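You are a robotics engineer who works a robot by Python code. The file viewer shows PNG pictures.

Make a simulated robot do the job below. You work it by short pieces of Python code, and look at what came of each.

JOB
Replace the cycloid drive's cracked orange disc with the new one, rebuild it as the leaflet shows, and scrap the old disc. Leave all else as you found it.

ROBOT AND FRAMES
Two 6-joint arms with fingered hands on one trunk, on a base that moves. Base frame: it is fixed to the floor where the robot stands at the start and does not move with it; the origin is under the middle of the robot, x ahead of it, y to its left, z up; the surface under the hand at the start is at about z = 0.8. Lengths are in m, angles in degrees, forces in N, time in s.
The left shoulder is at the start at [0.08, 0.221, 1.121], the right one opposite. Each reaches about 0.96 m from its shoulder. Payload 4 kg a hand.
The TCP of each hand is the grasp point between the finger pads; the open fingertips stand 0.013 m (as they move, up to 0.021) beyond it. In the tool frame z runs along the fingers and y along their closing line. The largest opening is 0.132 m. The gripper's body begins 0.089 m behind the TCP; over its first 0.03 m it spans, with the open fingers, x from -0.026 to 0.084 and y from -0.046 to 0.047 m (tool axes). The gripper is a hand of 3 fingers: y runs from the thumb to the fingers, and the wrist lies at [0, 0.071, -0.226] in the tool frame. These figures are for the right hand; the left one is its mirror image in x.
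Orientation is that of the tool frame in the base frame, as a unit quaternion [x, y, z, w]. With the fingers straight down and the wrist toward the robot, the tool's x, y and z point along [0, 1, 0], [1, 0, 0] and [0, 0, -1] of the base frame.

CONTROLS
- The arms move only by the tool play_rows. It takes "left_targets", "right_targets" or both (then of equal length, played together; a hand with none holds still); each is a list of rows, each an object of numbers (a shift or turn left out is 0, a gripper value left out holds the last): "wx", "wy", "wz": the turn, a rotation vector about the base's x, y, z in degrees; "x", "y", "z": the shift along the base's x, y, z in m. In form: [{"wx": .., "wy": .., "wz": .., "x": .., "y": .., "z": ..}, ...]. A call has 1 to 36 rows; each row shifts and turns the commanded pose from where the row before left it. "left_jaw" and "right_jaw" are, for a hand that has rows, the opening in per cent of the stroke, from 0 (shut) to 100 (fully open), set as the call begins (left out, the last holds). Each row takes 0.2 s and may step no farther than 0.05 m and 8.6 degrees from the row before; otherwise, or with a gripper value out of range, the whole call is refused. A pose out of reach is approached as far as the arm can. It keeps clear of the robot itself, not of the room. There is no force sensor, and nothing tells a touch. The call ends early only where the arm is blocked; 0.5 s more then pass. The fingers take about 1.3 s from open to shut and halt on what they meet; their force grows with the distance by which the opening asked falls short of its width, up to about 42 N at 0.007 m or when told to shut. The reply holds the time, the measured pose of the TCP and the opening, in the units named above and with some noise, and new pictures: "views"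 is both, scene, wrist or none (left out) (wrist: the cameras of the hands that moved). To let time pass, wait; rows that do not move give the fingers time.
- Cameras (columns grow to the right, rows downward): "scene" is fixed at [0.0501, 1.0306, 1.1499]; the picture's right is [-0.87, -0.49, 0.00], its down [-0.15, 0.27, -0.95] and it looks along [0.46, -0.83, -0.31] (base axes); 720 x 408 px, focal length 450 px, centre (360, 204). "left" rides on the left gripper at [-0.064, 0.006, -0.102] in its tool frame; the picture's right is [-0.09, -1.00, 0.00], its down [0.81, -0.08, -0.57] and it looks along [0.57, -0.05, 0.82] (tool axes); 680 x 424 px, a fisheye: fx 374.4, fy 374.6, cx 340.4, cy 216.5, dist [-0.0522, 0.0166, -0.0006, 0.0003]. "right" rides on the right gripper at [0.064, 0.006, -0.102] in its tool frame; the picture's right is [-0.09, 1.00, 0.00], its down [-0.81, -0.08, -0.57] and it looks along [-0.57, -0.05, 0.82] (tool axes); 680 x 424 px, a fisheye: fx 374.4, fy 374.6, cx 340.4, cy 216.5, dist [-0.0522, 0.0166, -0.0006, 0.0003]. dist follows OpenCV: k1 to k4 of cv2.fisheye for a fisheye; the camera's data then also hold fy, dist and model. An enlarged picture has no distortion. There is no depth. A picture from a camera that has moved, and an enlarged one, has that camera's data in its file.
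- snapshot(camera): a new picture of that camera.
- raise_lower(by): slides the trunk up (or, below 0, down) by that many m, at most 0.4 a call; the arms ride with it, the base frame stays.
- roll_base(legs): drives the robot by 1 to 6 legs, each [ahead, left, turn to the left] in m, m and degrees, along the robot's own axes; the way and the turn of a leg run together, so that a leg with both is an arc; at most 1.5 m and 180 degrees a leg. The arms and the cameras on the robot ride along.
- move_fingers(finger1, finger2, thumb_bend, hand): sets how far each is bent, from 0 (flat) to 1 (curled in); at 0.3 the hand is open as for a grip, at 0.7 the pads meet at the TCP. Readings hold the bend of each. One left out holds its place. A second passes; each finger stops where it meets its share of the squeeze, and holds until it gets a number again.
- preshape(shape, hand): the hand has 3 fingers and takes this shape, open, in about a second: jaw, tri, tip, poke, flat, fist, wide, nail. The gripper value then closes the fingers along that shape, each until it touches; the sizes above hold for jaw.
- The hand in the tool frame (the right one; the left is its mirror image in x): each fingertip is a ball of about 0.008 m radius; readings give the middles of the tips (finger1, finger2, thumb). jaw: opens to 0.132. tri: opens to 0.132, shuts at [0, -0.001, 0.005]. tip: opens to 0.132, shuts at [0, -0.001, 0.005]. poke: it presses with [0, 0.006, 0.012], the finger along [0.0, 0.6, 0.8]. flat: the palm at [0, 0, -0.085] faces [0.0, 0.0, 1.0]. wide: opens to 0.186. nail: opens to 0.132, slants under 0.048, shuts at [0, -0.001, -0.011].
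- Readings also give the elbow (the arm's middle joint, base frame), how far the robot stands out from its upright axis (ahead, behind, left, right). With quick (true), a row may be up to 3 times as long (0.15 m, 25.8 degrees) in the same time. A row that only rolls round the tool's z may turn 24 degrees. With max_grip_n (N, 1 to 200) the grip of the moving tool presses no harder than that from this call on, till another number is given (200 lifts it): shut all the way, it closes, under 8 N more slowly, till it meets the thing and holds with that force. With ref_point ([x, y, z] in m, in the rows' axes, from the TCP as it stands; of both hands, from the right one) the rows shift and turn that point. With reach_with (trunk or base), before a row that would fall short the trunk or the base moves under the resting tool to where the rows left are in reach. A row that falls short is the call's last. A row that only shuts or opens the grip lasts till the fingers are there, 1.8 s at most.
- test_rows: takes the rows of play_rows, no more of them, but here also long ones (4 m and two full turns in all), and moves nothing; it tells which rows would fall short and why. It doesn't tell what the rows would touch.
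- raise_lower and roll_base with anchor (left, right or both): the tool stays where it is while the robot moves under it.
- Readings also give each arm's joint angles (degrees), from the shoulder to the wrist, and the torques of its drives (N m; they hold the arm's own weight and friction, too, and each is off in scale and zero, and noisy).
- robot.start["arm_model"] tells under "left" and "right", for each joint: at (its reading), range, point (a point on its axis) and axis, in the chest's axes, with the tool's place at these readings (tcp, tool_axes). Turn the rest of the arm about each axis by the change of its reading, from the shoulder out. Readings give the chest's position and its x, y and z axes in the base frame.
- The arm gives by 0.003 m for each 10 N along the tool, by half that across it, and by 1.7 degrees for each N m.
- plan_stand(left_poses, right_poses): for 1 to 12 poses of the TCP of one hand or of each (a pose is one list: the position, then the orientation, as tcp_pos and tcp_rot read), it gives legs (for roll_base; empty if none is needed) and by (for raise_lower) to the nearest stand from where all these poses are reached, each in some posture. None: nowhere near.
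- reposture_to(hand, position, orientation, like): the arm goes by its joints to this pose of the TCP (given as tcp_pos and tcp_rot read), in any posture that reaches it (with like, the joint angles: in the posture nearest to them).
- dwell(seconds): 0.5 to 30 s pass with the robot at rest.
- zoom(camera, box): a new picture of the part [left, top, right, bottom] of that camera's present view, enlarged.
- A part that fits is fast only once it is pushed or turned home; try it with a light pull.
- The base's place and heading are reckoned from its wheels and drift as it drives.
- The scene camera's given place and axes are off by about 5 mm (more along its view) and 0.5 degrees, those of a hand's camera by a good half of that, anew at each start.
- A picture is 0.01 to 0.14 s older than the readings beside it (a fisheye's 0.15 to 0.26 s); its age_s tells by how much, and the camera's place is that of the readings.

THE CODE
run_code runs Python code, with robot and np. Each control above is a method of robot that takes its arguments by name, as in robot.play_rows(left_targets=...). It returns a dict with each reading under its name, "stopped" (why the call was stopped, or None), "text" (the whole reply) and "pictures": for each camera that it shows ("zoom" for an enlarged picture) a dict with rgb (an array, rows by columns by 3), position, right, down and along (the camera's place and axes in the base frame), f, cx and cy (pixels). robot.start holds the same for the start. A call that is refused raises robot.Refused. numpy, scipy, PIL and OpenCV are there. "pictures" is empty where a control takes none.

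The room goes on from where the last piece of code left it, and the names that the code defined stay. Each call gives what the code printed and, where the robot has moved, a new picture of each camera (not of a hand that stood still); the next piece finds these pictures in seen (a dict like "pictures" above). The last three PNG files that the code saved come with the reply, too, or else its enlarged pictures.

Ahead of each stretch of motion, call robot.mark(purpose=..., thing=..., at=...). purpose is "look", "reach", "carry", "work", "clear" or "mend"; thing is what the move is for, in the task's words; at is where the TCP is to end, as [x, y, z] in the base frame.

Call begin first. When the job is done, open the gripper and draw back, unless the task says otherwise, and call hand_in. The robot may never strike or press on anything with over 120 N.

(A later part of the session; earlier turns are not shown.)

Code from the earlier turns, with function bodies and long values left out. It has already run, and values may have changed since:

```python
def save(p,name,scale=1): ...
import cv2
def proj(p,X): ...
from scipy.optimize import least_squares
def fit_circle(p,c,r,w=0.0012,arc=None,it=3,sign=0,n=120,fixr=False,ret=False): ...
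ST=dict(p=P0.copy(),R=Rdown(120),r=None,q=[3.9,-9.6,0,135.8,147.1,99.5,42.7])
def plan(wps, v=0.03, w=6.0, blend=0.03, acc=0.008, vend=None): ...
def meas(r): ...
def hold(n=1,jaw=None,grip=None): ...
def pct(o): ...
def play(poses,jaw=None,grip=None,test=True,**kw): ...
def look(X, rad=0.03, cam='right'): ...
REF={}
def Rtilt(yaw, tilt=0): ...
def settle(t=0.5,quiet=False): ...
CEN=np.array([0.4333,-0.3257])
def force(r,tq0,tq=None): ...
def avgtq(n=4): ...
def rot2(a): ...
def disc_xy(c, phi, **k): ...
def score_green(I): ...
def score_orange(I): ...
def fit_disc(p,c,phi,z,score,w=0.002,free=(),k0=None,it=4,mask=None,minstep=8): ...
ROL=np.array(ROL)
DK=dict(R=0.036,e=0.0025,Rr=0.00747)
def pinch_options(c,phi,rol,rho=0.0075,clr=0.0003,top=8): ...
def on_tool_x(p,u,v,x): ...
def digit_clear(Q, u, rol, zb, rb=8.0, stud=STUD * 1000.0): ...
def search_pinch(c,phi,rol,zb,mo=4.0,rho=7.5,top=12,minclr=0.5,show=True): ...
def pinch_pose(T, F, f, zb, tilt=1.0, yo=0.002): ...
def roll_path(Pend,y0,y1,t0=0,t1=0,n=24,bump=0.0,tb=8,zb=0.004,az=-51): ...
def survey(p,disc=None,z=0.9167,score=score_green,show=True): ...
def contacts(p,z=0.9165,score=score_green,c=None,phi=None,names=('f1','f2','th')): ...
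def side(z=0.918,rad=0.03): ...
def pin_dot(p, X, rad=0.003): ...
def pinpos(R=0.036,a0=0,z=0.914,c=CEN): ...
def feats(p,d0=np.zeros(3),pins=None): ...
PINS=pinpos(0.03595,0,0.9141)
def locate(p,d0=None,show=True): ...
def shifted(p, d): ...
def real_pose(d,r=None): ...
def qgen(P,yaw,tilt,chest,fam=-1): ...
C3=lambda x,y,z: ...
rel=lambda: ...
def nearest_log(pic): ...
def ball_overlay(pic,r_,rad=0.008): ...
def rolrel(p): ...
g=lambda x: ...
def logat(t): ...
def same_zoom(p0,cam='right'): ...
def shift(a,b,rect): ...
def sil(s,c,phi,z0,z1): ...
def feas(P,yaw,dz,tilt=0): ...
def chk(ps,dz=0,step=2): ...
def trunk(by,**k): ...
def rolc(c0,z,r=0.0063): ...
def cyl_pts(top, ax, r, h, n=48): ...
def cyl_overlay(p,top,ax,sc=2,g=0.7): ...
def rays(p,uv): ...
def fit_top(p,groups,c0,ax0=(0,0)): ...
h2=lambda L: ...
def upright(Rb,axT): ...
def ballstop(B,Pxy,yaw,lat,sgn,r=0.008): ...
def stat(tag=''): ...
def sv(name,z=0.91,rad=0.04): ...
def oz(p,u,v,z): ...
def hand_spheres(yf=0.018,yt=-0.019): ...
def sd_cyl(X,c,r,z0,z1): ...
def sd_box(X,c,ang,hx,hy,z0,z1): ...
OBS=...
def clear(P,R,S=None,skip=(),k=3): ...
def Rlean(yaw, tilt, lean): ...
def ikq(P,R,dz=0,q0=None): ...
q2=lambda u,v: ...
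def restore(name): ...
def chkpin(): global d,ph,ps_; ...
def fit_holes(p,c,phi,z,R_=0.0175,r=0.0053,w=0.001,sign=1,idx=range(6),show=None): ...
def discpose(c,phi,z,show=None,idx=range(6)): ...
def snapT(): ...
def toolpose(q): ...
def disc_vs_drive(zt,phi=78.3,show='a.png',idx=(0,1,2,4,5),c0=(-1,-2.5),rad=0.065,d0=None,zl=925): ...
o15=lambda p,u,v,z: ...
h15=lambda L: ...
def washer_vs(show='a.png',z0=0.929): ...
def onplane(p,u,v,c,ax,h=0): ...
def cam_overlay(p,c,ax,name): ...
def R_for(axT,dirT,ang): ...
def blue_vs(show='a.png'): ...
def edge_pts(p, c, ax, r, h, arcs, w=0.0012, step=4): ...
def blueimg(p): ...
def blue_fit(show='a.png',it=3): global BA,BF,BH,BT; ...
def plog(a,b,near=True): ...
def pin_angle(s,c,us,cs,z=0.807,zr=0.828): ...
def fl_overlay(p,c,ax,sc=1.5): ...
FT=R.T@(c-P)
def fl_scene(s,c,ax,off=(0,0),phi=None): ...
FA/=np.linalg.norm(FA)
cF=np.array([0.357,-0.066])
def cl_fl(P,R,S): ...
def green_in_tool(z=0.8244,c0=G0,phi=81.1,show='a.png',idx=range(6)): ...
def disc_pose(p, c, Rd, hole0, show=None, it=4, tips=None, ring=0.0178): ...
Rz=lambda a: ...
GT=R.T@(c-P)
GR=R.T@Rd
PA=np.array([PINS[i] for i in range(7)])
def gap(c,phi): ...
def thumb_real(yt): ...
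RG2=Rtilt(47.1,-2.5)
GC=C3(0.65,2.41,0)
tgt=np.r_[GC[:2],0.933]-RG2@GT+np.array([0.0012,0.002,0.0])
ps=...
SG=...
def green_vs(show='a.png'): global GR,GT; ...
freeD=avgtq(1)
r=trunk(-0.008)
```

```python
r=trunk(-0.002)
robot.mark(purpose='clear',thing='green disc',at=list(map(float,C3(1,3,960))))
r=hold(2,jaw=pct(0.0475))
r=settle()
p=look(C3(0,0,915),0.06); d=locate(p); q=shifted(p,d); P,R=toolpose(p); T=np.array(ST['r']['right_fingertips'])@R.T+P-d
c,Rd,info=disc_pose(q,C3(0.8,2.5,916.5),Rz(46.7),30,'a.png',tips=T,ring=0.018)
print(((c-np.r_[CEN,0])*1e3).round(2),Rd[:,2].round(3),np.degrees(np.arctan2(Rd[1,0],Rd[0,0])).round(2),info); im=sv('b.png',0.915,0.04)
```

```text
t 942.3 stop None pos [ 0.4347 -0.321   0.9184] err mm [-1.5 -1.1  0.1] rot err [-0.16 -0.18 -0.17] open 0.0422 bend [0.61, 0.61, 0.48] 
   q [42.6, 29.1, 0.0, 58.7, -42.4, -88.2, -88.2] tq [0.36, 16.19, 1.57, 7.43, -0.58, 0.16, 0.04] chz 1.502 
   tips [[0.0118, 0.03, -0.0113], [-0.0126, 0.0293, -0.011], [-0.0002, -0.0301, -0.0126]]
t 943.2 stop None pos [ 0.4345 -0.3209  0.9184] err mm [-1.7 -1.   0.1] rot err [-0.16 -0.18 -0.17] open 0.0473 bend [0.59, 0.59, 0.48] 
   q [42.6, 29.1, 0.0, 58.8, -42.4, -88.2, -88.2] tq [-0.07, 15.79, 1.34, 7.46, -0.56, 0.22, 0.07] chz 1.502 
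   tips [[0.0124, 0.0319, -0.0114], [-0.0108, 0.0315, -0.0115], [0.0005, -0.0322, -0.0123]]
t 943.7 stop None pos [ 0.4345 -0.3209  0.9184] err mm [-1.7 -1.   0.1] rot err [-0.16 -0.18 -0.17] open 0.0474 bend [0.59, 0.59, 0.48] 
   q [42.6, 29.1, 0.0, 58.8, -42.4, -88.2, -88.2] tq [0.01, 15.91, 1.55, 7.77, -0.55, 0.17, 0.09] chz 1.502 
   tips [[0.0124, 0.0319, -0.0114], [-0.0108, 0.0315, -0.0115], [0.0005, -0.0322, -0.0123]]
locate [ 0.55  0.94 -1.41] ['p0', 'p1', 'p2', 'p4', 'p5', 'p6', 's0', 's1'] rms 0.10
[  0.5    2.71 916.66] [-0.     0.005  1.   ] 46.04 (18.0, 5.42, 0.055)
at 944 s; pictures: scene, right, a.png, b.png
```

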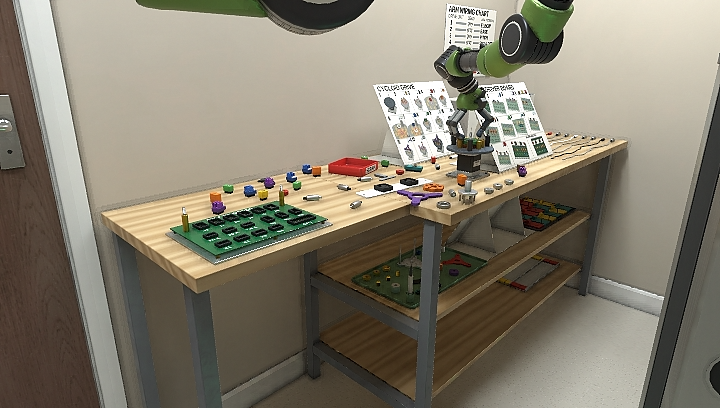

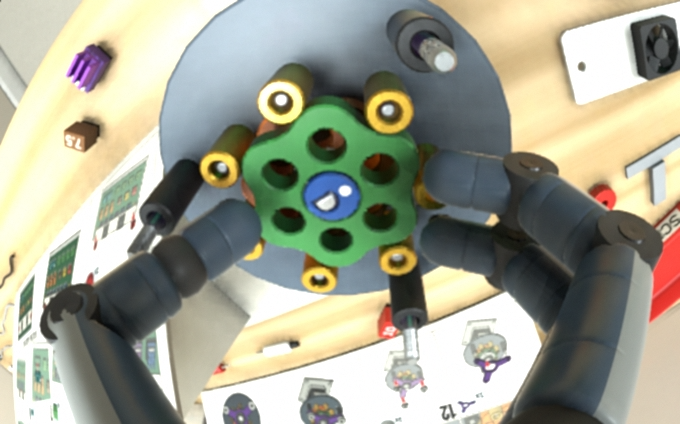

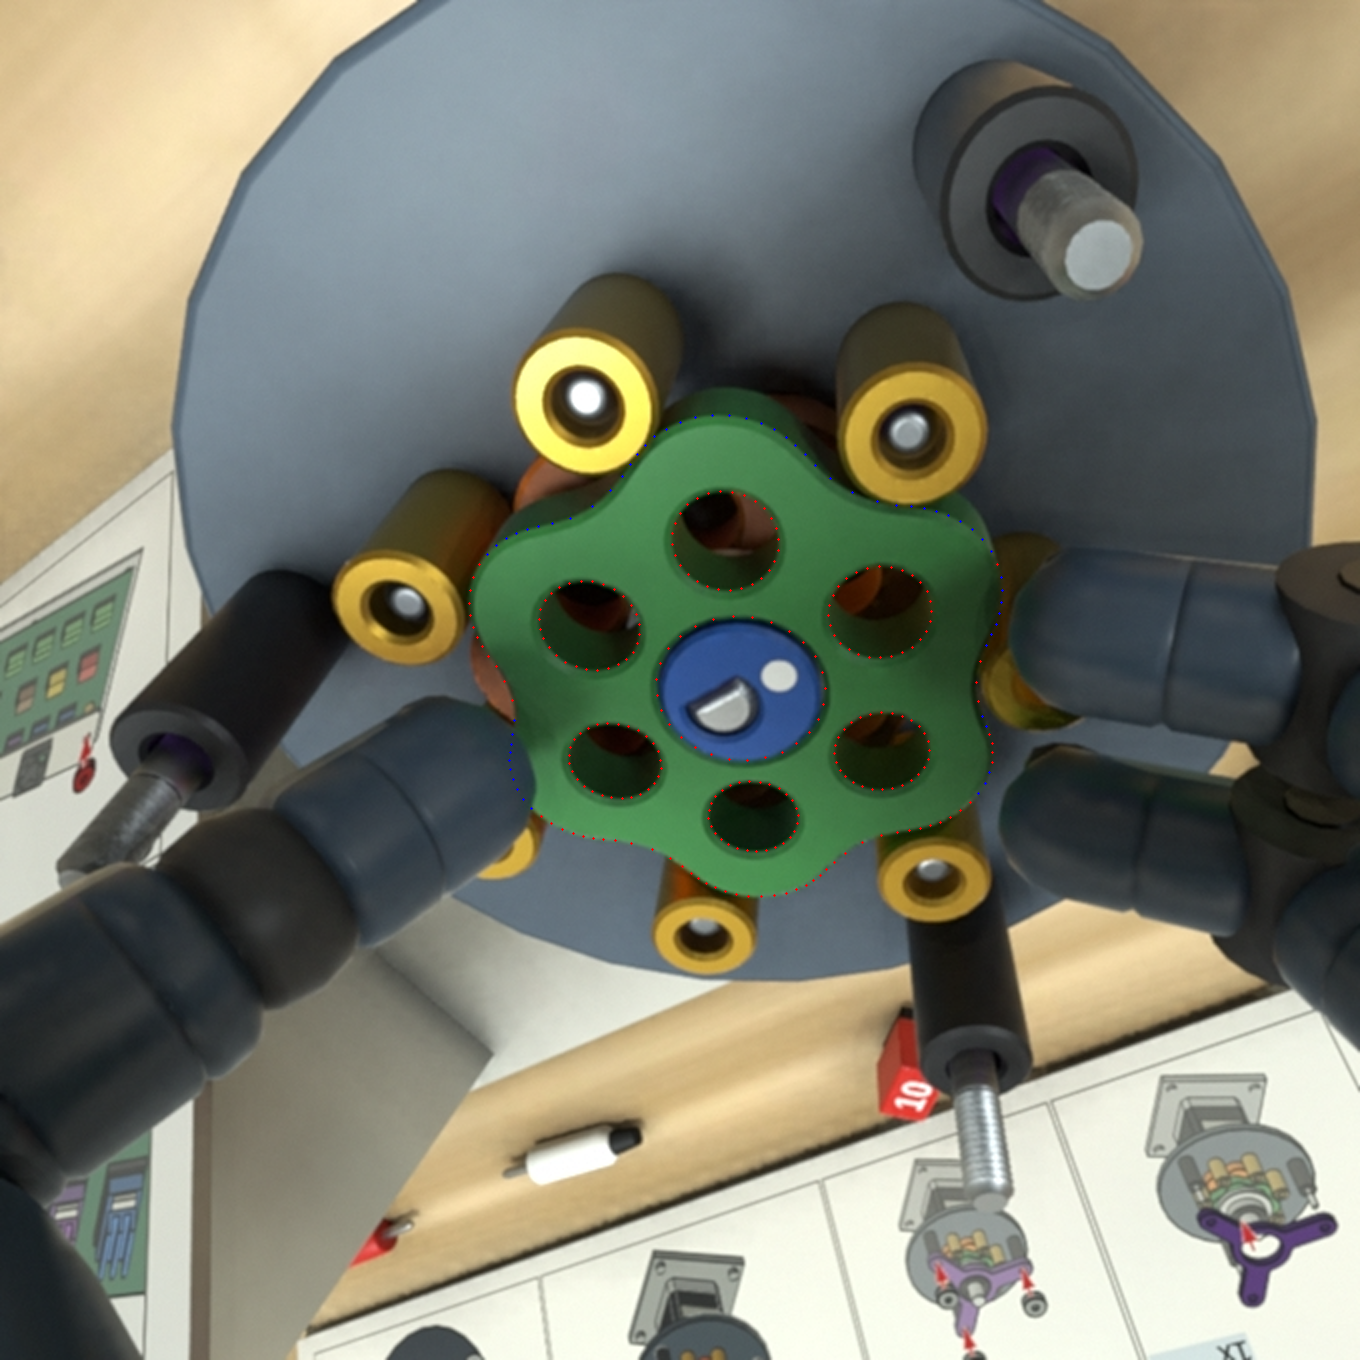

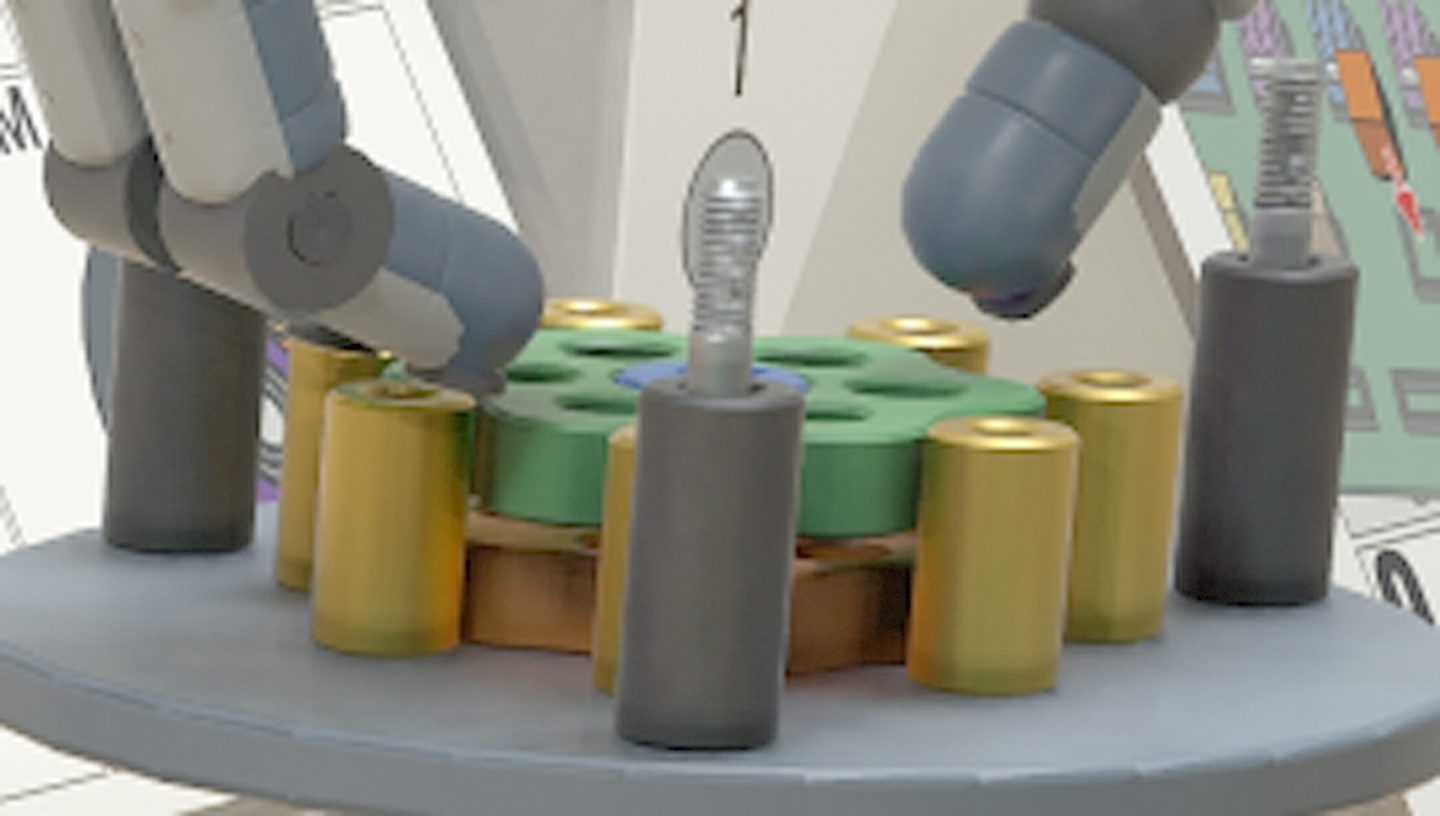

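```python
pc,Rc=REF['flange2']['cmd']; print(pc,REF['flange2']['pose'][0])
r=trunk(0.038)
tgt=pc+np.array([0,0,0.037]); 
robot.mark(purpose='reach',thing='output flange',at=list(map(float,pc)))
ps=plan([(ST['p']+[0,0.003,0.02],None),(np.array([0.385,-0.16,0.965]),Rtilt(82,7)),(tgt+[0,0,0.04],Rc),(tgt,Rc)],v=0.032,w=6.5,blend=0.035,acc=0.008,vend=0.006)
print(len(ps),chk(ps),sorted(clear(P,R,hand_spheres(0.032,-0.033),k=1)[0] for P,R in ps)[:3],[cl_fl(P,R,hand_spheres(0.022,-0.023)) for P,R in ps][-4:])
r=play(ps,jaw=pct(0.027),grip=15); r=settle()
pf=look([cF[0],cF[1],0.838],0.045); save(pf,'a.png',1.5); P,R=toolpose(pf)
c,rr,inl=fit_circle(pf,[cF[0],cF[1],0.8285],0.0245,w=0.003,arc=[(70,300)]); print(c,rr,inl)
c2,rr2,inl2=fit_circle(pf,[c[0],c[1],0.829],0.0085,w=0.001,arc=[(120,260)]); print(c2,rr2,inl2)
c3,rr3,inl3=fit_circle(pf,[c[0],c[1],0.8553],0.0085,w=0.0015,arc=[(-70,90)]); print(c3,rr3,inl3)
print(P,'flange top in tool after going down',R.T@(c2-(P-[0,0,0.037]))*1e3,'was',FT*1e3)
s=look([cF[0],cF[1],0.825],0.04,'scene'); save((255*(s['rgb']/255.)**0.7).astype(np.uint8),'b.png',2)
```

```text
[ 0.3596 -0.0647  0.8325] [ 0.3565 -0.0664  0.8325]
t 945.0 stop None pos [ 0.4348 -0.3227  0.9553] err mm [-1.4 -2.8 -1. ] rot err [-0.16 -0.18 -0.17] open 0.0474 bend [0.59, 0.59, 0.48] 
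   q [42.6, 29.1, 0.0, 59.0, -42.4, -88.4, -88.4] tq [0.43, 15.09, 1.7, 7.91, -0.45, 0.04, 0.08] chz 1.5369 
   tips [[0.0124, 0.0319, -0.0114], [-0.0108, 0.0315, -0.0115], [0.0005, -0.0322, -0.0123]]
16 [(59, -89, 0.0), (68, -91, 0.0), (82, -89, 0.0), (94, -87, 0.0), (101, -83, 0.0), (103, -77, 0.0), (102, -72, 0.0), (97, -68, 0.0), (96, -68, 0.0)] [(33.8, 'studA'), (33.9, 'studC'), (34.6, 'studA')] [42.1, 28.4, 20.2, 17.0]
t 948.9 stop None pos [ 0.358  -0.0666  0.8682] err mm [-1.6 -1.9 -1.3] rot err [ 0.03 -0.38 -0.26] open 0.0274 bend [0.67, 0.67, 0.48] 
   q [29.5, -10.3, 0.0, 97.0, -24.3, -67.6, -123.7] tq [-0.35, 3.47, 1.63, 7.95, -0.32, 0.35, 0.05] chz 1.5366 
   tips [[0.0118, 0.0222, -0.0106], [-0.0117, 0.0226, -0.0105], [0.0001, -0.0233, -0.012]]
t 949.4 stop None pos [ 0.358  -0.0666  0.8683] err mm [-1.6 -1.9 -1.2] rot err [ 0.03 -0.38 -0.26] open 0.0274 bend [0.67, 0.67, 0.48] 
   q [29.4, -10.3, 0.0, 97.0, -24.3, -67.6, -123.7] tq [0.2, 3.38, 1.58, 8.17, -0.25, 0.42, 0.13] chz 1.5366 
   tips [[0.0118, 0.0222, -0.0106], [-0.0117, 0.0226, -0.0105], [0.0001, -0.0233, -0.012]]
[ 0.358  -0.0643  0.8285] 0.024140528190843502 0.8947368421052632
[ 0.3577 -0.0642  0.829 ] 0.008438185725434994 1.0
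[ 0.3576 -0.0643  0.8553] 0.008480585631467006 0.9056603773584906
[ 0.3588 -0.0654  0.869 ] flange top in tool after going down [0.9175 0.799  3.1378] was [-0.0884  0.6201  3.709 ]
at 949 s; pictures: scene, right, left, a.png, b.png
```

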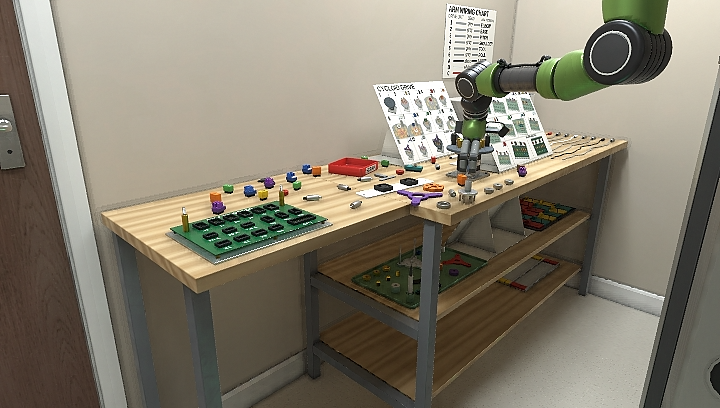

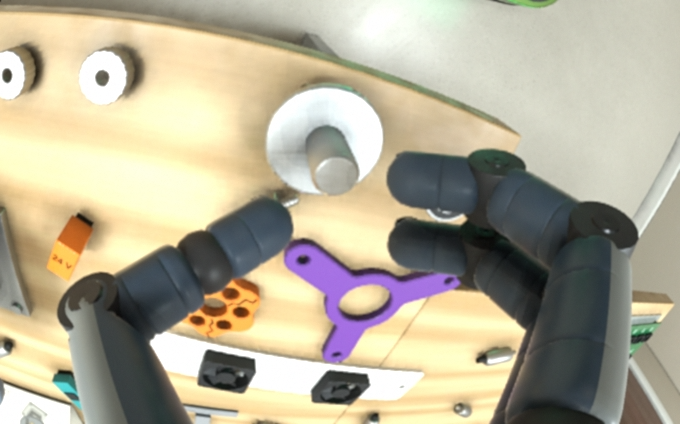

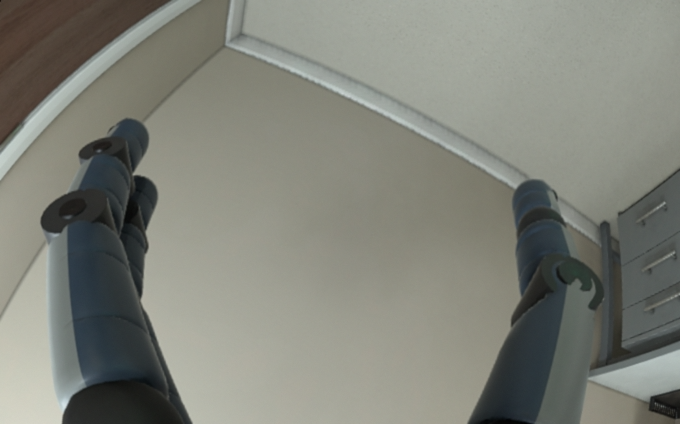

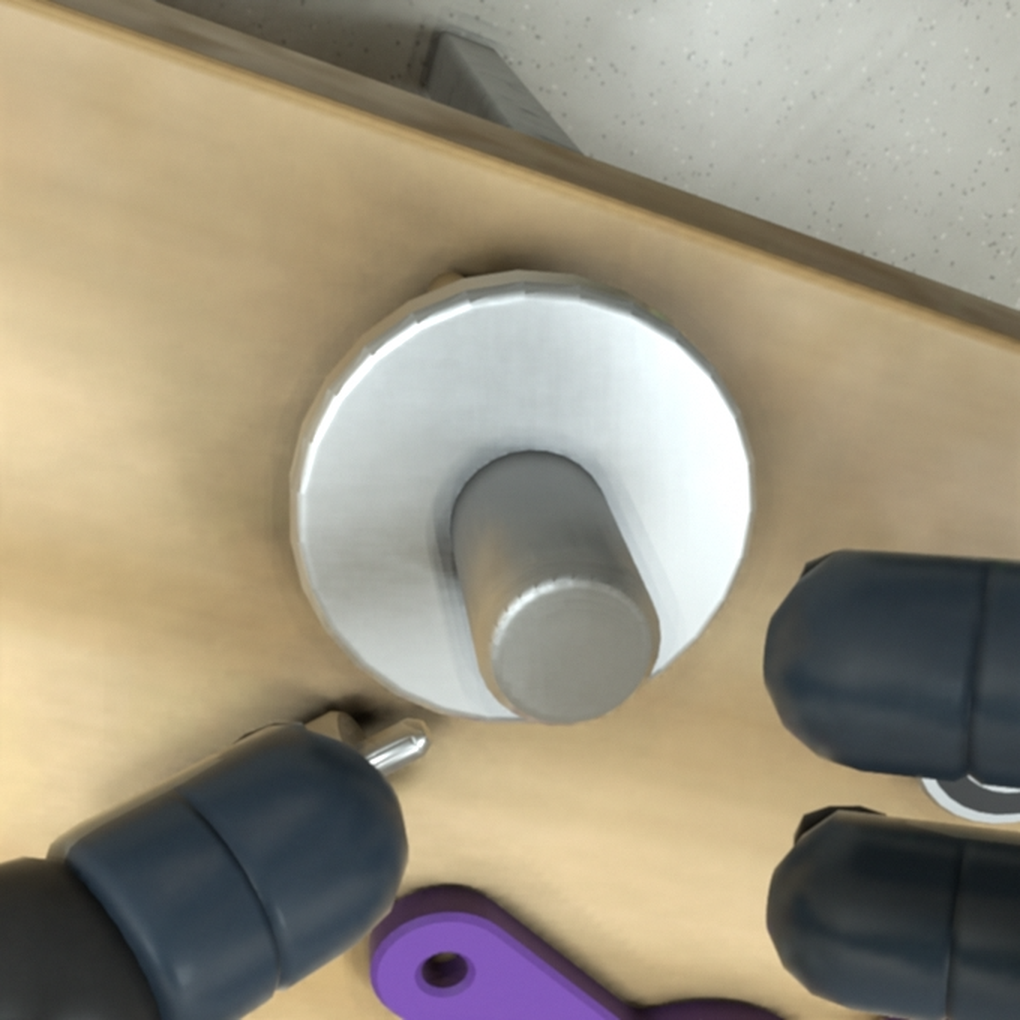

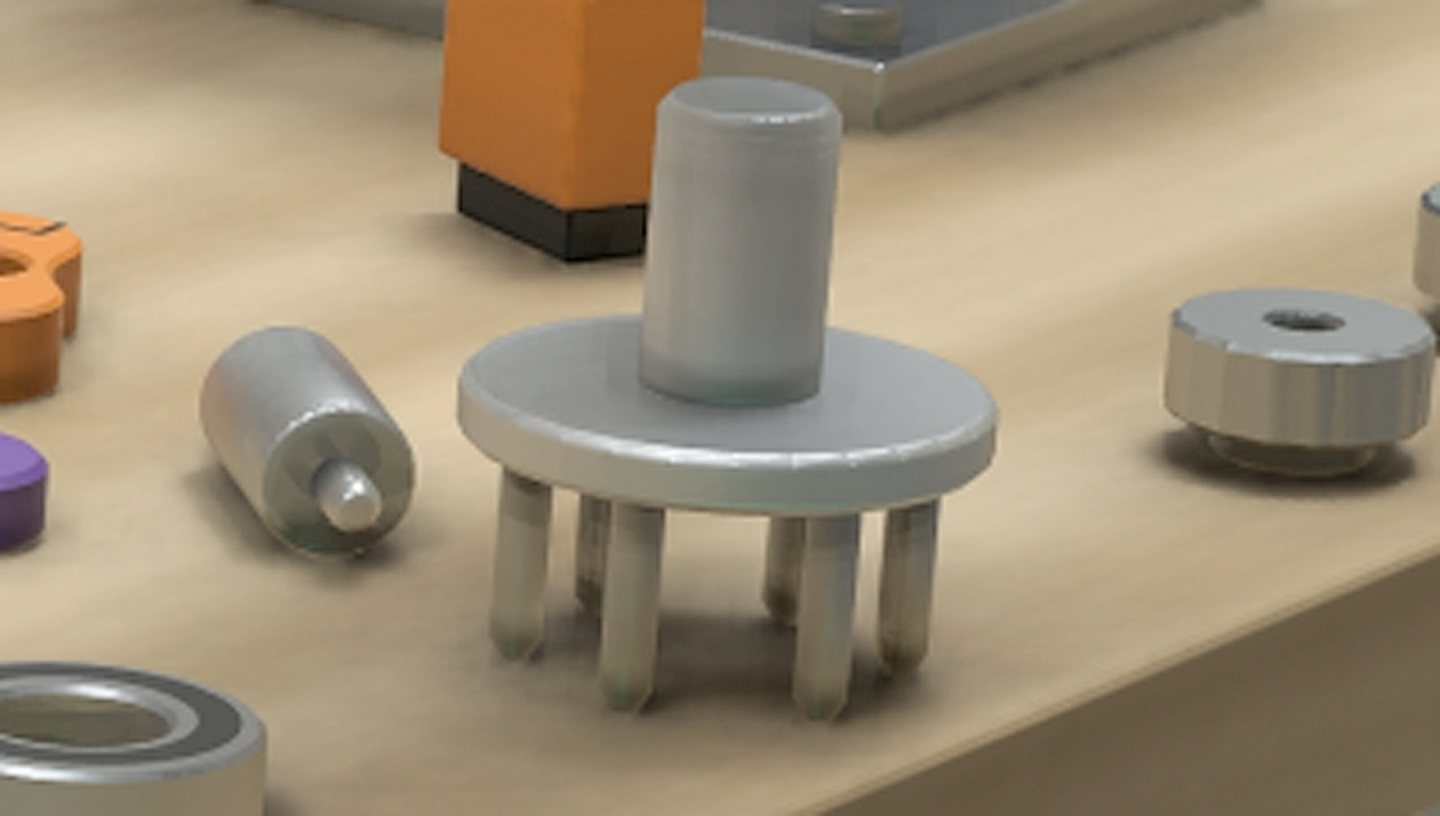

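```python
pF_up=pf; cF=c2[:2].copy()
print('pins at',pin_angle(s,c2,[519,630,823,903],(458+998)/2,z=0.807,zr=0.826))
r=trunk(-0.036)
r=hold(1,jaw=0,grip=15)
robot.mark(purpose='carry',thing='output flange',at=list(map(float,C3(0,0,927))))
r=play([(ST['p'],ST['R'])]+plan([(ST['p']+[0,0,0.022],None)],v=0.008,acc=0.003))
P,R=meas(r); c=P+R@FT
s=look(c+[0,0,-0.005],0.04,'scene'); save((255*(s['rgb']/255.)**0.7).astype(np.uint8),'b.png',2)
pf=look(c,0.045); P,R=toolpose(pf); save(fl_overlay(pf,P+R@FT,R@FA),'a.png')
```

```text
pins at (9.782215135016738, 81.5)
t 950.6 stop None pos [ 0.3579 -0.0661  0.8328] err mm [-1.7 -1.4 -0.7] rot err [ 0.03 -0.38 -0.26] open 0.0274 bend [0.67, 0.67, 0.48] 
   q [29.5, -10.3, 0.0, 96.8, -24.3, -67.4, -123.7] tq [-0.05, 3.53, 1.57, 7.56, -0.28, 0.47, 0.11] chz 1.5025 
   tips [[0.0118, 0.0222, -0.0106], [-0.0117, 0.0226, -0.0105], [0.0001, -0.0233, -0.012]]
t 952.0 stop None pos [ 0.3582 -0.0661  0.8323] err mm [-1.4 -1.4 -1.2] rot err [ 0.03 -0.38 -0.26] open 0.0099 bend [0.73, 0.73, 0.54] 
   q [29.5, -10.3, 0.0, 96.8, -24.3, -67.4, -123.6] tq [-0.05, 4.6, 1.53, 8.22, -0.23, 0.42, 0.03] chz 1.5024 
   tips [[0.0126, 0.0111, -0.0119], [-0.0116, 0.0115, -0.0119], [0.0003, -0.0114, -0.0144]]
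t 953.7 stop None pos [ 0.358  -0.0671  0.8549] err mm [-1.6 -2.4 -0.6] rot err [ 0.03 -0.38 -0.26] open 0.0081 bend [0.73, 0.73, 0.55] 
   q [29.4, -10.7, 0.0, 100.8, -23.8, -70.8, -125.1] tq [-0.27, 3.83, 1.24, 8.62, -0.2, 0.28, 0.08] chz 1.5025 
   tips [[0.0118, 0.011, -0.0112], [-0.0116, 0.0109, -0.0109], [0.0003, -0.0114, -0.0144]]
at 954 s; pictures: scene, right, left, b.png, a.png
```

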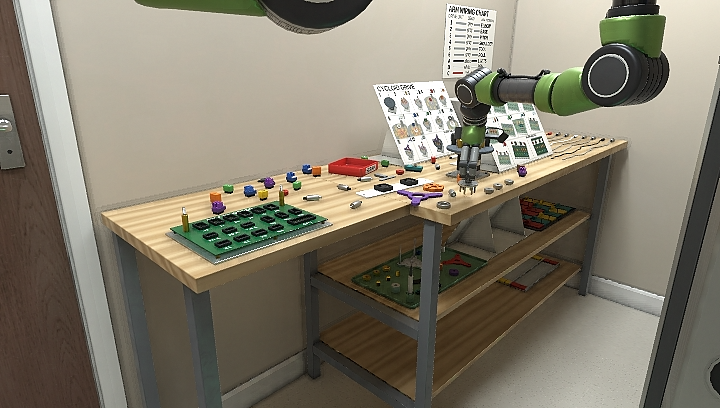

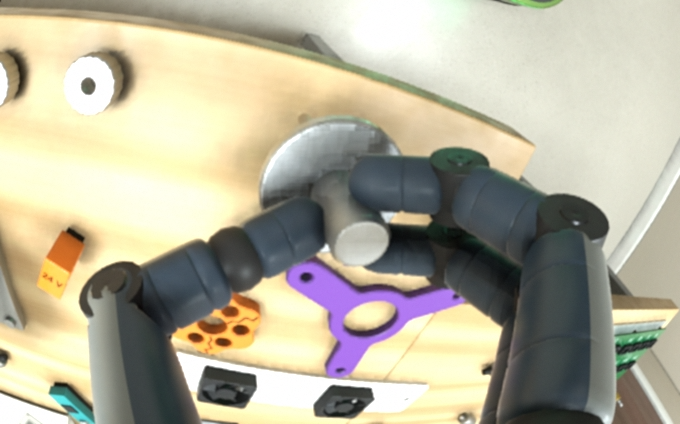

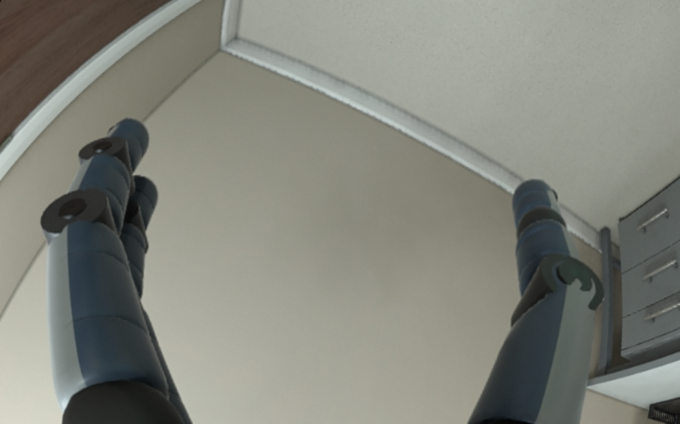

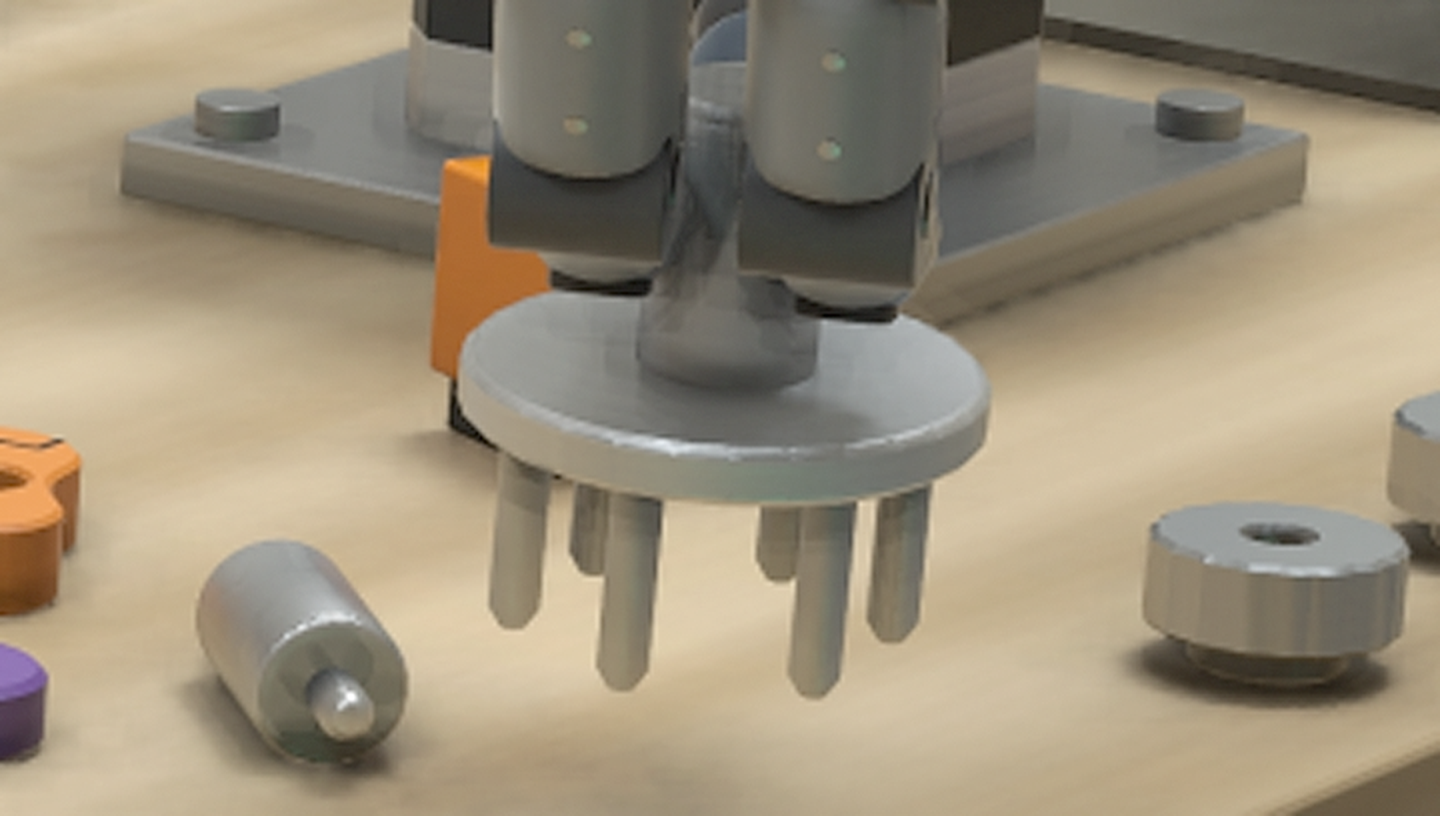

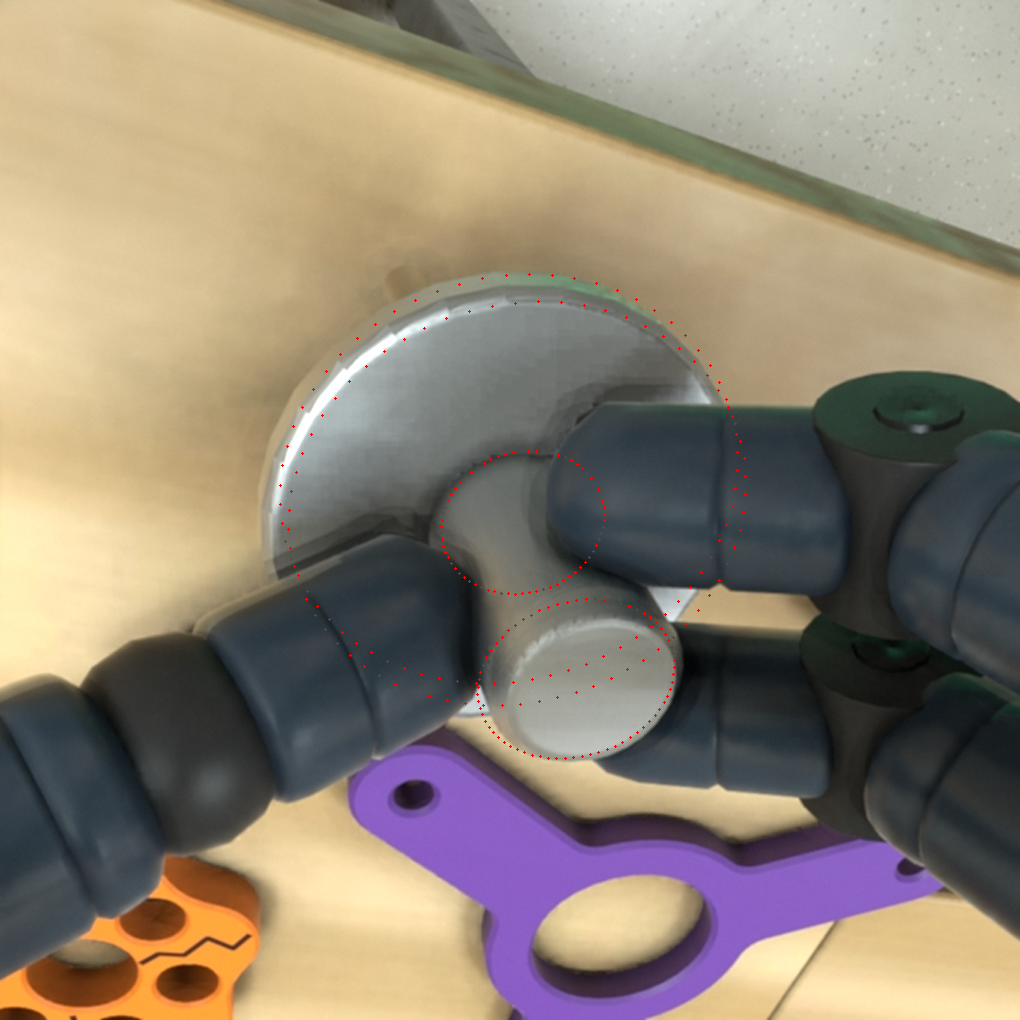

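```python
def fl_frame(ax,phi):
    e1=np.array([np.cos(np.radians(phi)),np.sin(np.radians(phi)),0]); e1-=ax*(e1@ax); e1/=np.linalg.norm(e1); return e1,np.cross(e1,ax)
def fl_tips(c,ax,phi,h=0.0272):
    e1,e2=fl_frame(ax,phi); a=np.radians(60*np.arange(6)); return c+ax*h+0.018*(np.outer(np.cos(a),e1)+np.outer(np.sin(a),e2))
def fit_tips(s,c,uv,ax0,phi0):
    uv=np.array(uv,float)
    def mk(x): ax=np.array([x[0],x[1],-1]); ax/=np.linalg.norm(ax); return ax,proj(s,fl_tips(c,ax,x[2]))*2+0.5
    w=mk(np.r_[ax0[:2],phi0])[1]; w+=uv.mean(0)-w.mean(0); idx=[np.linalg.norm(w-u,axis=1).argmin() for u in uv]
    r_=least_squares(lambda x:(mk(x)[1][idx]+x[3:5]-uv).ravel(),np.r_[ax0[:2],phi0,0,0],x_scale=[.01,.01,1,1,1])
    return mk(r_.x)[0],r_.x[2],r_.x[3:5],r_.fun
P,R=toolpose(pf)
ax,phi,off,f=fit_tips(s,P+R@FT,[(514,630),(588,576),(623,692),(779,581),(815,698),(892,643)],R@FA,81.5); print(ax,phi,off,f.round(1))
def fl_place(p,c,ax,show='a.png',freeax=False):
    for w in (0.0018,0.0008,0.0004):
        top=edge_pts(p,c,ax,0.0085,-0.0263,[(95,265)],w*0.8,6); base=edge_pts(p,c,ax,0.0085,0,[(-70,0)],w*0.7,6); rim=edge_pts(p,c,ax,0.0245,0.0052,[(-62,40)],w,3)
        G=[(0.0085,-0.0263,top),(0.0085,0,base),(0.0245,0.0052,rim)]
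        if freeax: c,ax,f=fit_top(p,G,c,ax[:2]/-ax[2])
        else:
            O=p['position']
            def res(x):
                out=[]
                for r_,h,uv in G:
                    D=rays(p,uv); cc=x/1e3+ax*h; X=O+D*(((cc-O)@ax)/(D@ax))[:,None]; out+=list((np.linalg.norm(X-cc,axis=1)-r_)*1e3)
                return np.array(out)
            s_=least_squares(res,c*1e3,loss='cauchy',f_scale=0.15); c=s_.x/1e3; f=s_.fun
    im=fl_overlay(p,c,ax)
    for u,v in np.r_[top,base,rim]: cv2.circle(im,(int(u*1.5+.75),int(v*1.5+.75)),2,(0,200,0),-1)
    if show: save(im,show)
    return c,ax,np.median(np.abs(f))
cu,axu,e=fl_place(pF_up,np.r_[cF,0.829],np.array([0,0,-1.]),'b.png',True); print('upright check',cu,axu,e)
c,ax,e=fl_place(pf,P+R@(FT+[0,-0.001,0]),ax); print(R.T@(c-P)*1e3,R.T@ax,e)
c_,ax_,e=fl_place(pf,c,ax,None,True); print('free',R.T@(c_-P)*1e3,R.T@ax_,e)
```

```text
[ 0.0293 -0.0775 -0.9966] 83.2895321386279 [  7.8475 -14.878 ] [-1.4  0.1  2.7 -0.3  0.7 -0.  -1.4  0.6  0.3  0.3 -0.9 -0.7]
upright check [ 0.3625 -0.0629  0.8153] [-0.1903 -0.0786 -0.9786] 0.10763910594184002
[-1.4294 -0.2933  4.2267] [ 0.0006 -0.2449  0.9695] 0.13377862879874763
free [-3.5781 -1.2078  7.226 ] [ 0.0534 -0.2832  0.9576] 0.11275716739135838
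at 954 s; pictures: b.png, a.png
```

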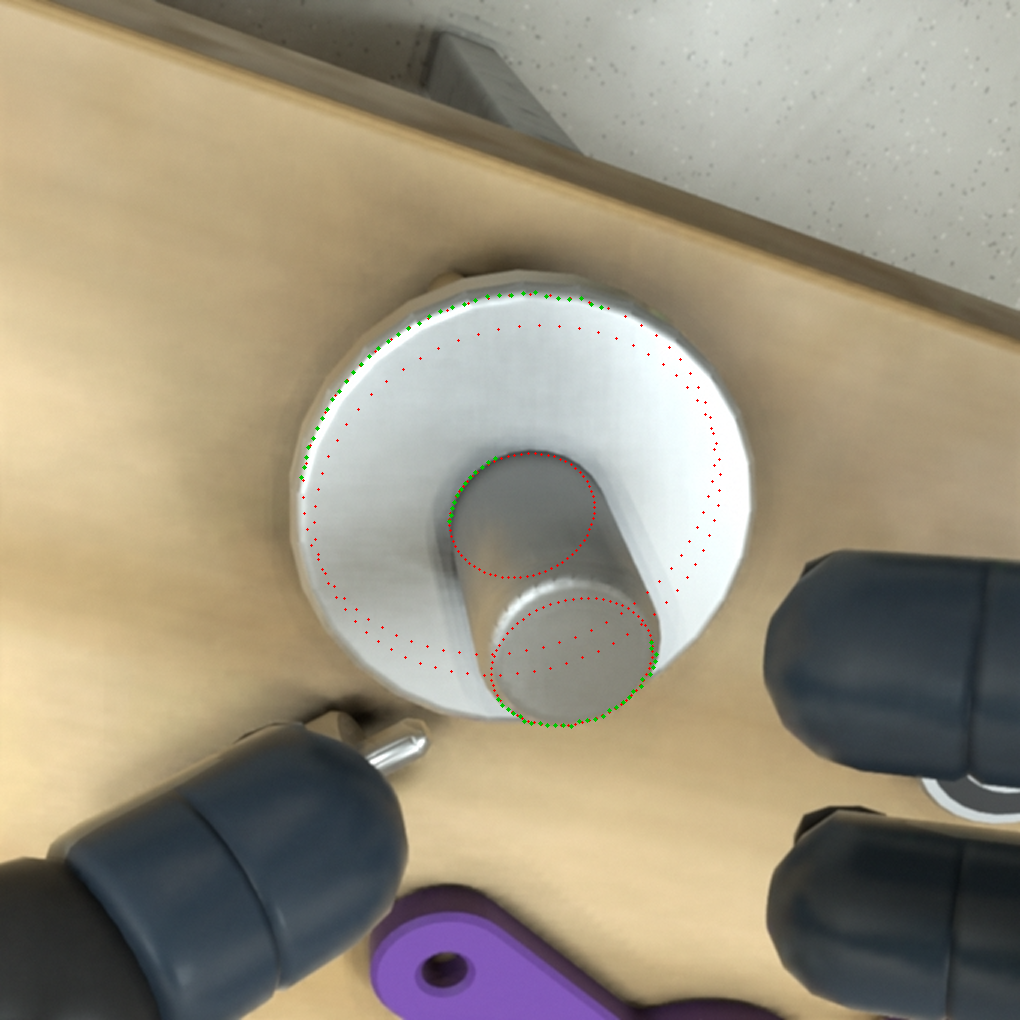

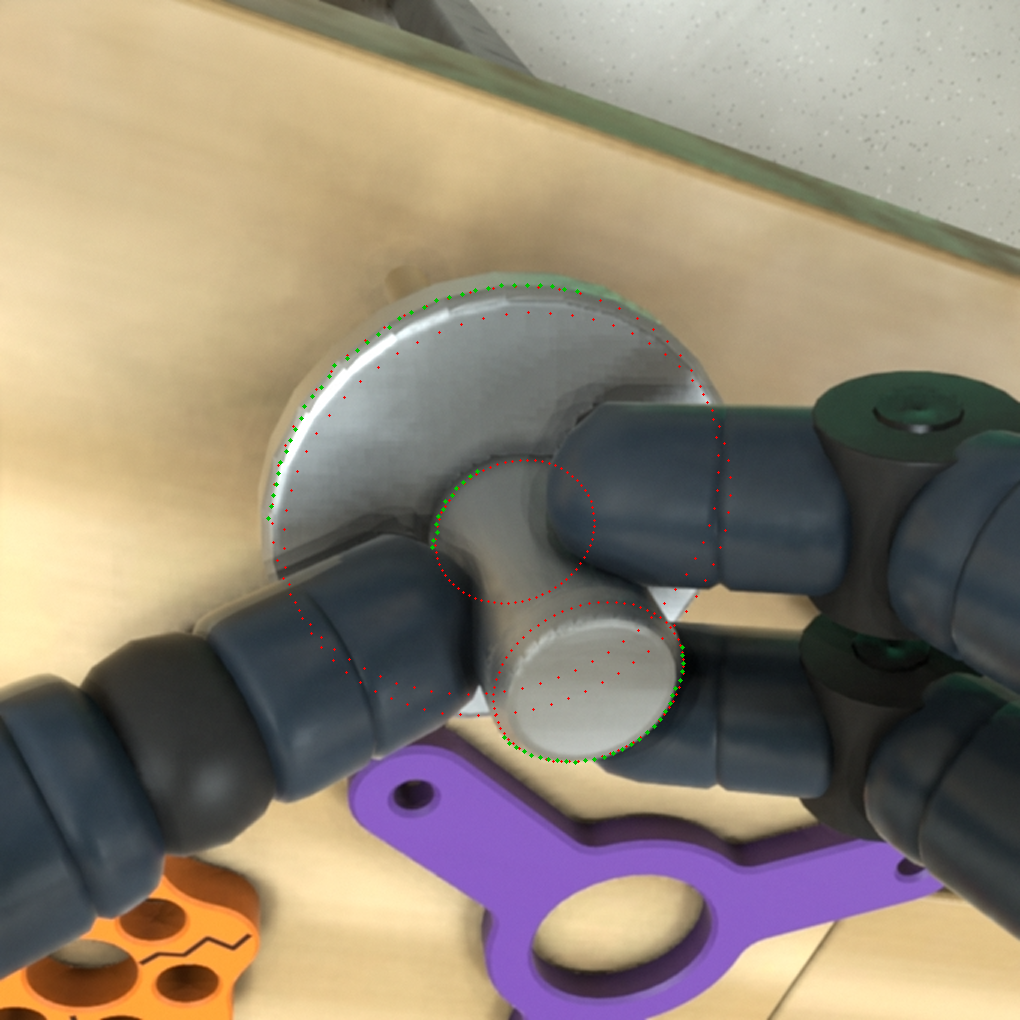

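```python
def fl_pos(p,c,ax,G):
    O=p['position']
    def res(x):
        out=[]
        for r_,h,uv in G:
            D=rays(p,uv); cc=x/1e3+ax*h; X=O+D*(((cc-O)@ax)/(D@ax))[:,None]; out+=list((np.linalg.norm(X-cc,axis=1)-r_)*1e3)
        return np.array(out)
    s_=least_squares(res,c*1e3,loss='cauchy',f_scale=0.2); return s_.x/1e3,s_.fun
g_rim=h15([(262,500),(275,440),(310,380),(360,327),(420,292),(500,272),(570,275),(640,298)])
g_base=h15([(429,540),(436,508),(462,474),(500,457),(540,454)])
g_top=edge_pts(pf,c,ax,0.0085,-0.0263,[(120,250)],0.0004,10)
c,f=fl_pos(pf,c,ax,[(0.0245,0.0052,g_rim),(0.0085,0,g_base),(0.0085,-0.0263,g_top)]); print(R.T@(c-P)*1e3,f.round(2))
save(fl_overlay(pf,c,ax),'a.png')
FT=R.T@(c-P); FA=R.T@ax; FD=R.T@fl_frame(ax,phi)[0]
RF2=R_for(FA,FD,77.2); print(RF2,np.degrees(np.arctan2(RF2[1,1],RF2[0,1])))
SF_=np.vstack([hand_spheres(0.0115,-0.0115),thumb_real(-11.5)]); SO=np.vstack([hand_spheres(0.021,-0.022),thumb_real(-22)])
Pp=C3(0,0,923.3)-RF2@FT; print(Pp,clear(Pp,RF2,SF_),clear(Pp,RF2,SO))
for dz in (0,0.02,0.04): print(ikq(Pp+[0,0,0.03],RF2,dz))
```

```text
[ 0.6384 -0.3848  1.9943] [ 0.03 -0.08 -0.28 -0.04  0.06  0.16  0.32  0.79  0.12 -0.02 -0.01 -0.22
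 -0.01 -0.13 -0.38 -0.21 -0.11  0.01  0.1   0.12  0.14  0.1   0.05 -0.12
 -0.13 -0.04 -0.03]
[[-0.9979 -0.0625 -0.0151]
 [-0.0643  0.9675  0.2444]
 [-0.0006  0.2449 -0.9696]] 93.6958959360533
[ 0.4339 -0.3258  0.9253] [(11.9, 'shaft'), (14.3, 'rol6'), (15.7, 'rol5')] [(8.0, 'rol6'), (10.4, 'rol5'), (13.7, 'studA')]
(array([  50.7256,   28.6829,    0.    ,   67.4364,  -15.3114,  -75.1948,
       -143.2588]), 1.7064153530792e-14)
(array([  50.7304,   28.8041,    0.    ,   63.9077,  -15.5777,  -71.9088,
       -142.3177]), 6.682374257122517e-14)
(array([  50.7351,   29.1737,    0.    ,   59.9608,  -15.926 ,  -68.4643,
       -141.2906]), 4.506008066698028e-13)
at 954 s; pictures: a.png
```

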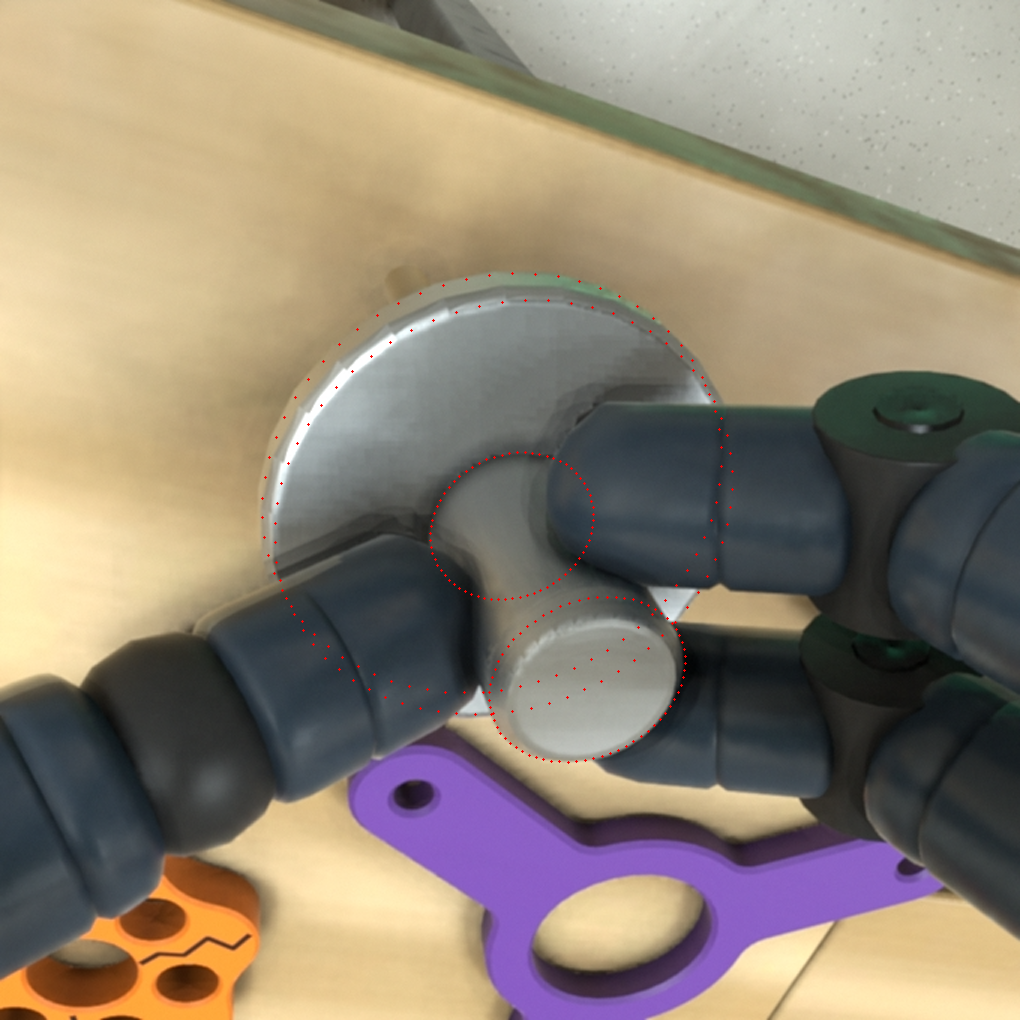

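```python
FT=np.array([0.0002,-0.0004,0.0027])
tgt=C3(0,0,950.5)-RF2@FT+np.array([0.0019,0.0026,0.0005])
SFL=np.vstack([SF_,[np.r_[FT+FA*h+0.018*(np.cos(a)*FD+np.sin(a)*np.cross(FD,FA)),r_] for a in np.radians(np.arange(0,360,60)) for h,r_ in ((0.025,0.003),(0.014,0.003),(0.003,0.007))]])
ps=plan([(np.array([0.362,-0.085,0.95]),None),(np.array([0.405,-0.22,0.998]),RF2),(np.r_[tgt[:2],0.995],RF2),(tgt,RF2)],v=0.028,w=5,blend=0.035,acc=0.005,vend=0.0035)
print(len(ps),chk(ps),[clear(P,R,SFL,skip=('shaft',),k=1)[0] for P,R in ps][8:])
r=play(ps); r=settle()
def fl_vs(z=935):
    global pf,s
    p=look(C3(0,0,930),0.07); d=locate(p); P,R=toolpose(p); c=P+R@FT-d; t=c+R@FA*0.0272
    print('top rel',((c-np.r_[CEN,0])*1e3).round(2),'tips rel',((t-np.r_[CEN,0])*1e3).round(2),'axis',(R@FA).round(3),'pins',np.degrees(np.arctan2(*(R@FD)[1::-1])).round(1))
    pf=shifted(look(c+d,0.045),d); P,R=toolpose(pf); save(fl_overlay(pf,P+R@FT-d,R@FA),'a.png')
    s=look(C3(0,0,z),0.04,'scene'); save((255*(s['rgb']/255.)**0.6).astype(np.uint8),'b.png',2); return c,R
c,R=fl_vs()
```

```text
21 [(100, -71, 0.0), (104, -74, 0.0), (109, -80, 0.0), (111, -85, 0.0), (106, -88, 0.0), (99, -90, 0.0), (90, -88, 0.0), (79, -83, 0.0), (72, -79, 0.0), (68, -76, 0.0), (67, -75, 0.0), (67, -75, 0.0)] [(75.5, 'studA'), (68.6, 'studA'), (50.4, 'studA'), (31.1, 'studA'), (22.1, 'studA'), (21.8, 'studA'), (25.6, 'studA'), (34.5, 'studA'), (36.4, 'rol2'), (25.7, 'rol3'), (17.7, 'rol3'), (13.4, 'rol3'), (11.9, 'rol3')]
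t 959.0 stop None pos [ 0.4328 -0.3252  0.9525] err mm [-2.6 -1.8 -1.2] rot err [-0.03 -0.16 -0.25] open 0.0078 bend [0.73, 0.73, 0.55] 
   q [50.4, 27.8, 0.0, 68.8, -15.0, -75.4, -142.9] tq [0.0, 15.72, 1.36, 8.66, -0.21, 0.35, 0.12] chz 1.5011 
   tips [[0.0118, 0.011, -0.0112], [-0.0116, 0.0109, -0.0109], [0.0001, -0.0129, -0.0134]]
t 959.5 stop None pos [ 0.4329 -0.3251  0.9526] err mm [-2.5 -1.7 -1.1] rot err [-0.03 -0.16 -0.25] open 0.0078 bend [0.73, 0.73, 0.55] 
   q [50.4, 27.9, 0.0, 68.8, -15.0, -75.4, -142.9] tq [0.29, 16.47, 1.55, 7.82, -0.16, 0.42, 0.09] chz 1.5011 
   tips [[0.0118, 0.011, -0.0112], [-0.0116, 0.0109, -0.0109], [0.0001, -0.0129, -0.0134]]
locate [0.16 0.88 0.22] ['p0', 'p1', 'p2', 'p5', 'p6', 's0', 's1', 's2'] rms 0.07
top rel [  1.43   1.92 949.37] tips rel [  1.63   1.77 922.18] axis [ 0.007 -0.006 -1.   ] pins 76.8
at 959 s; pictures: scene, right, a.png, b.png
```

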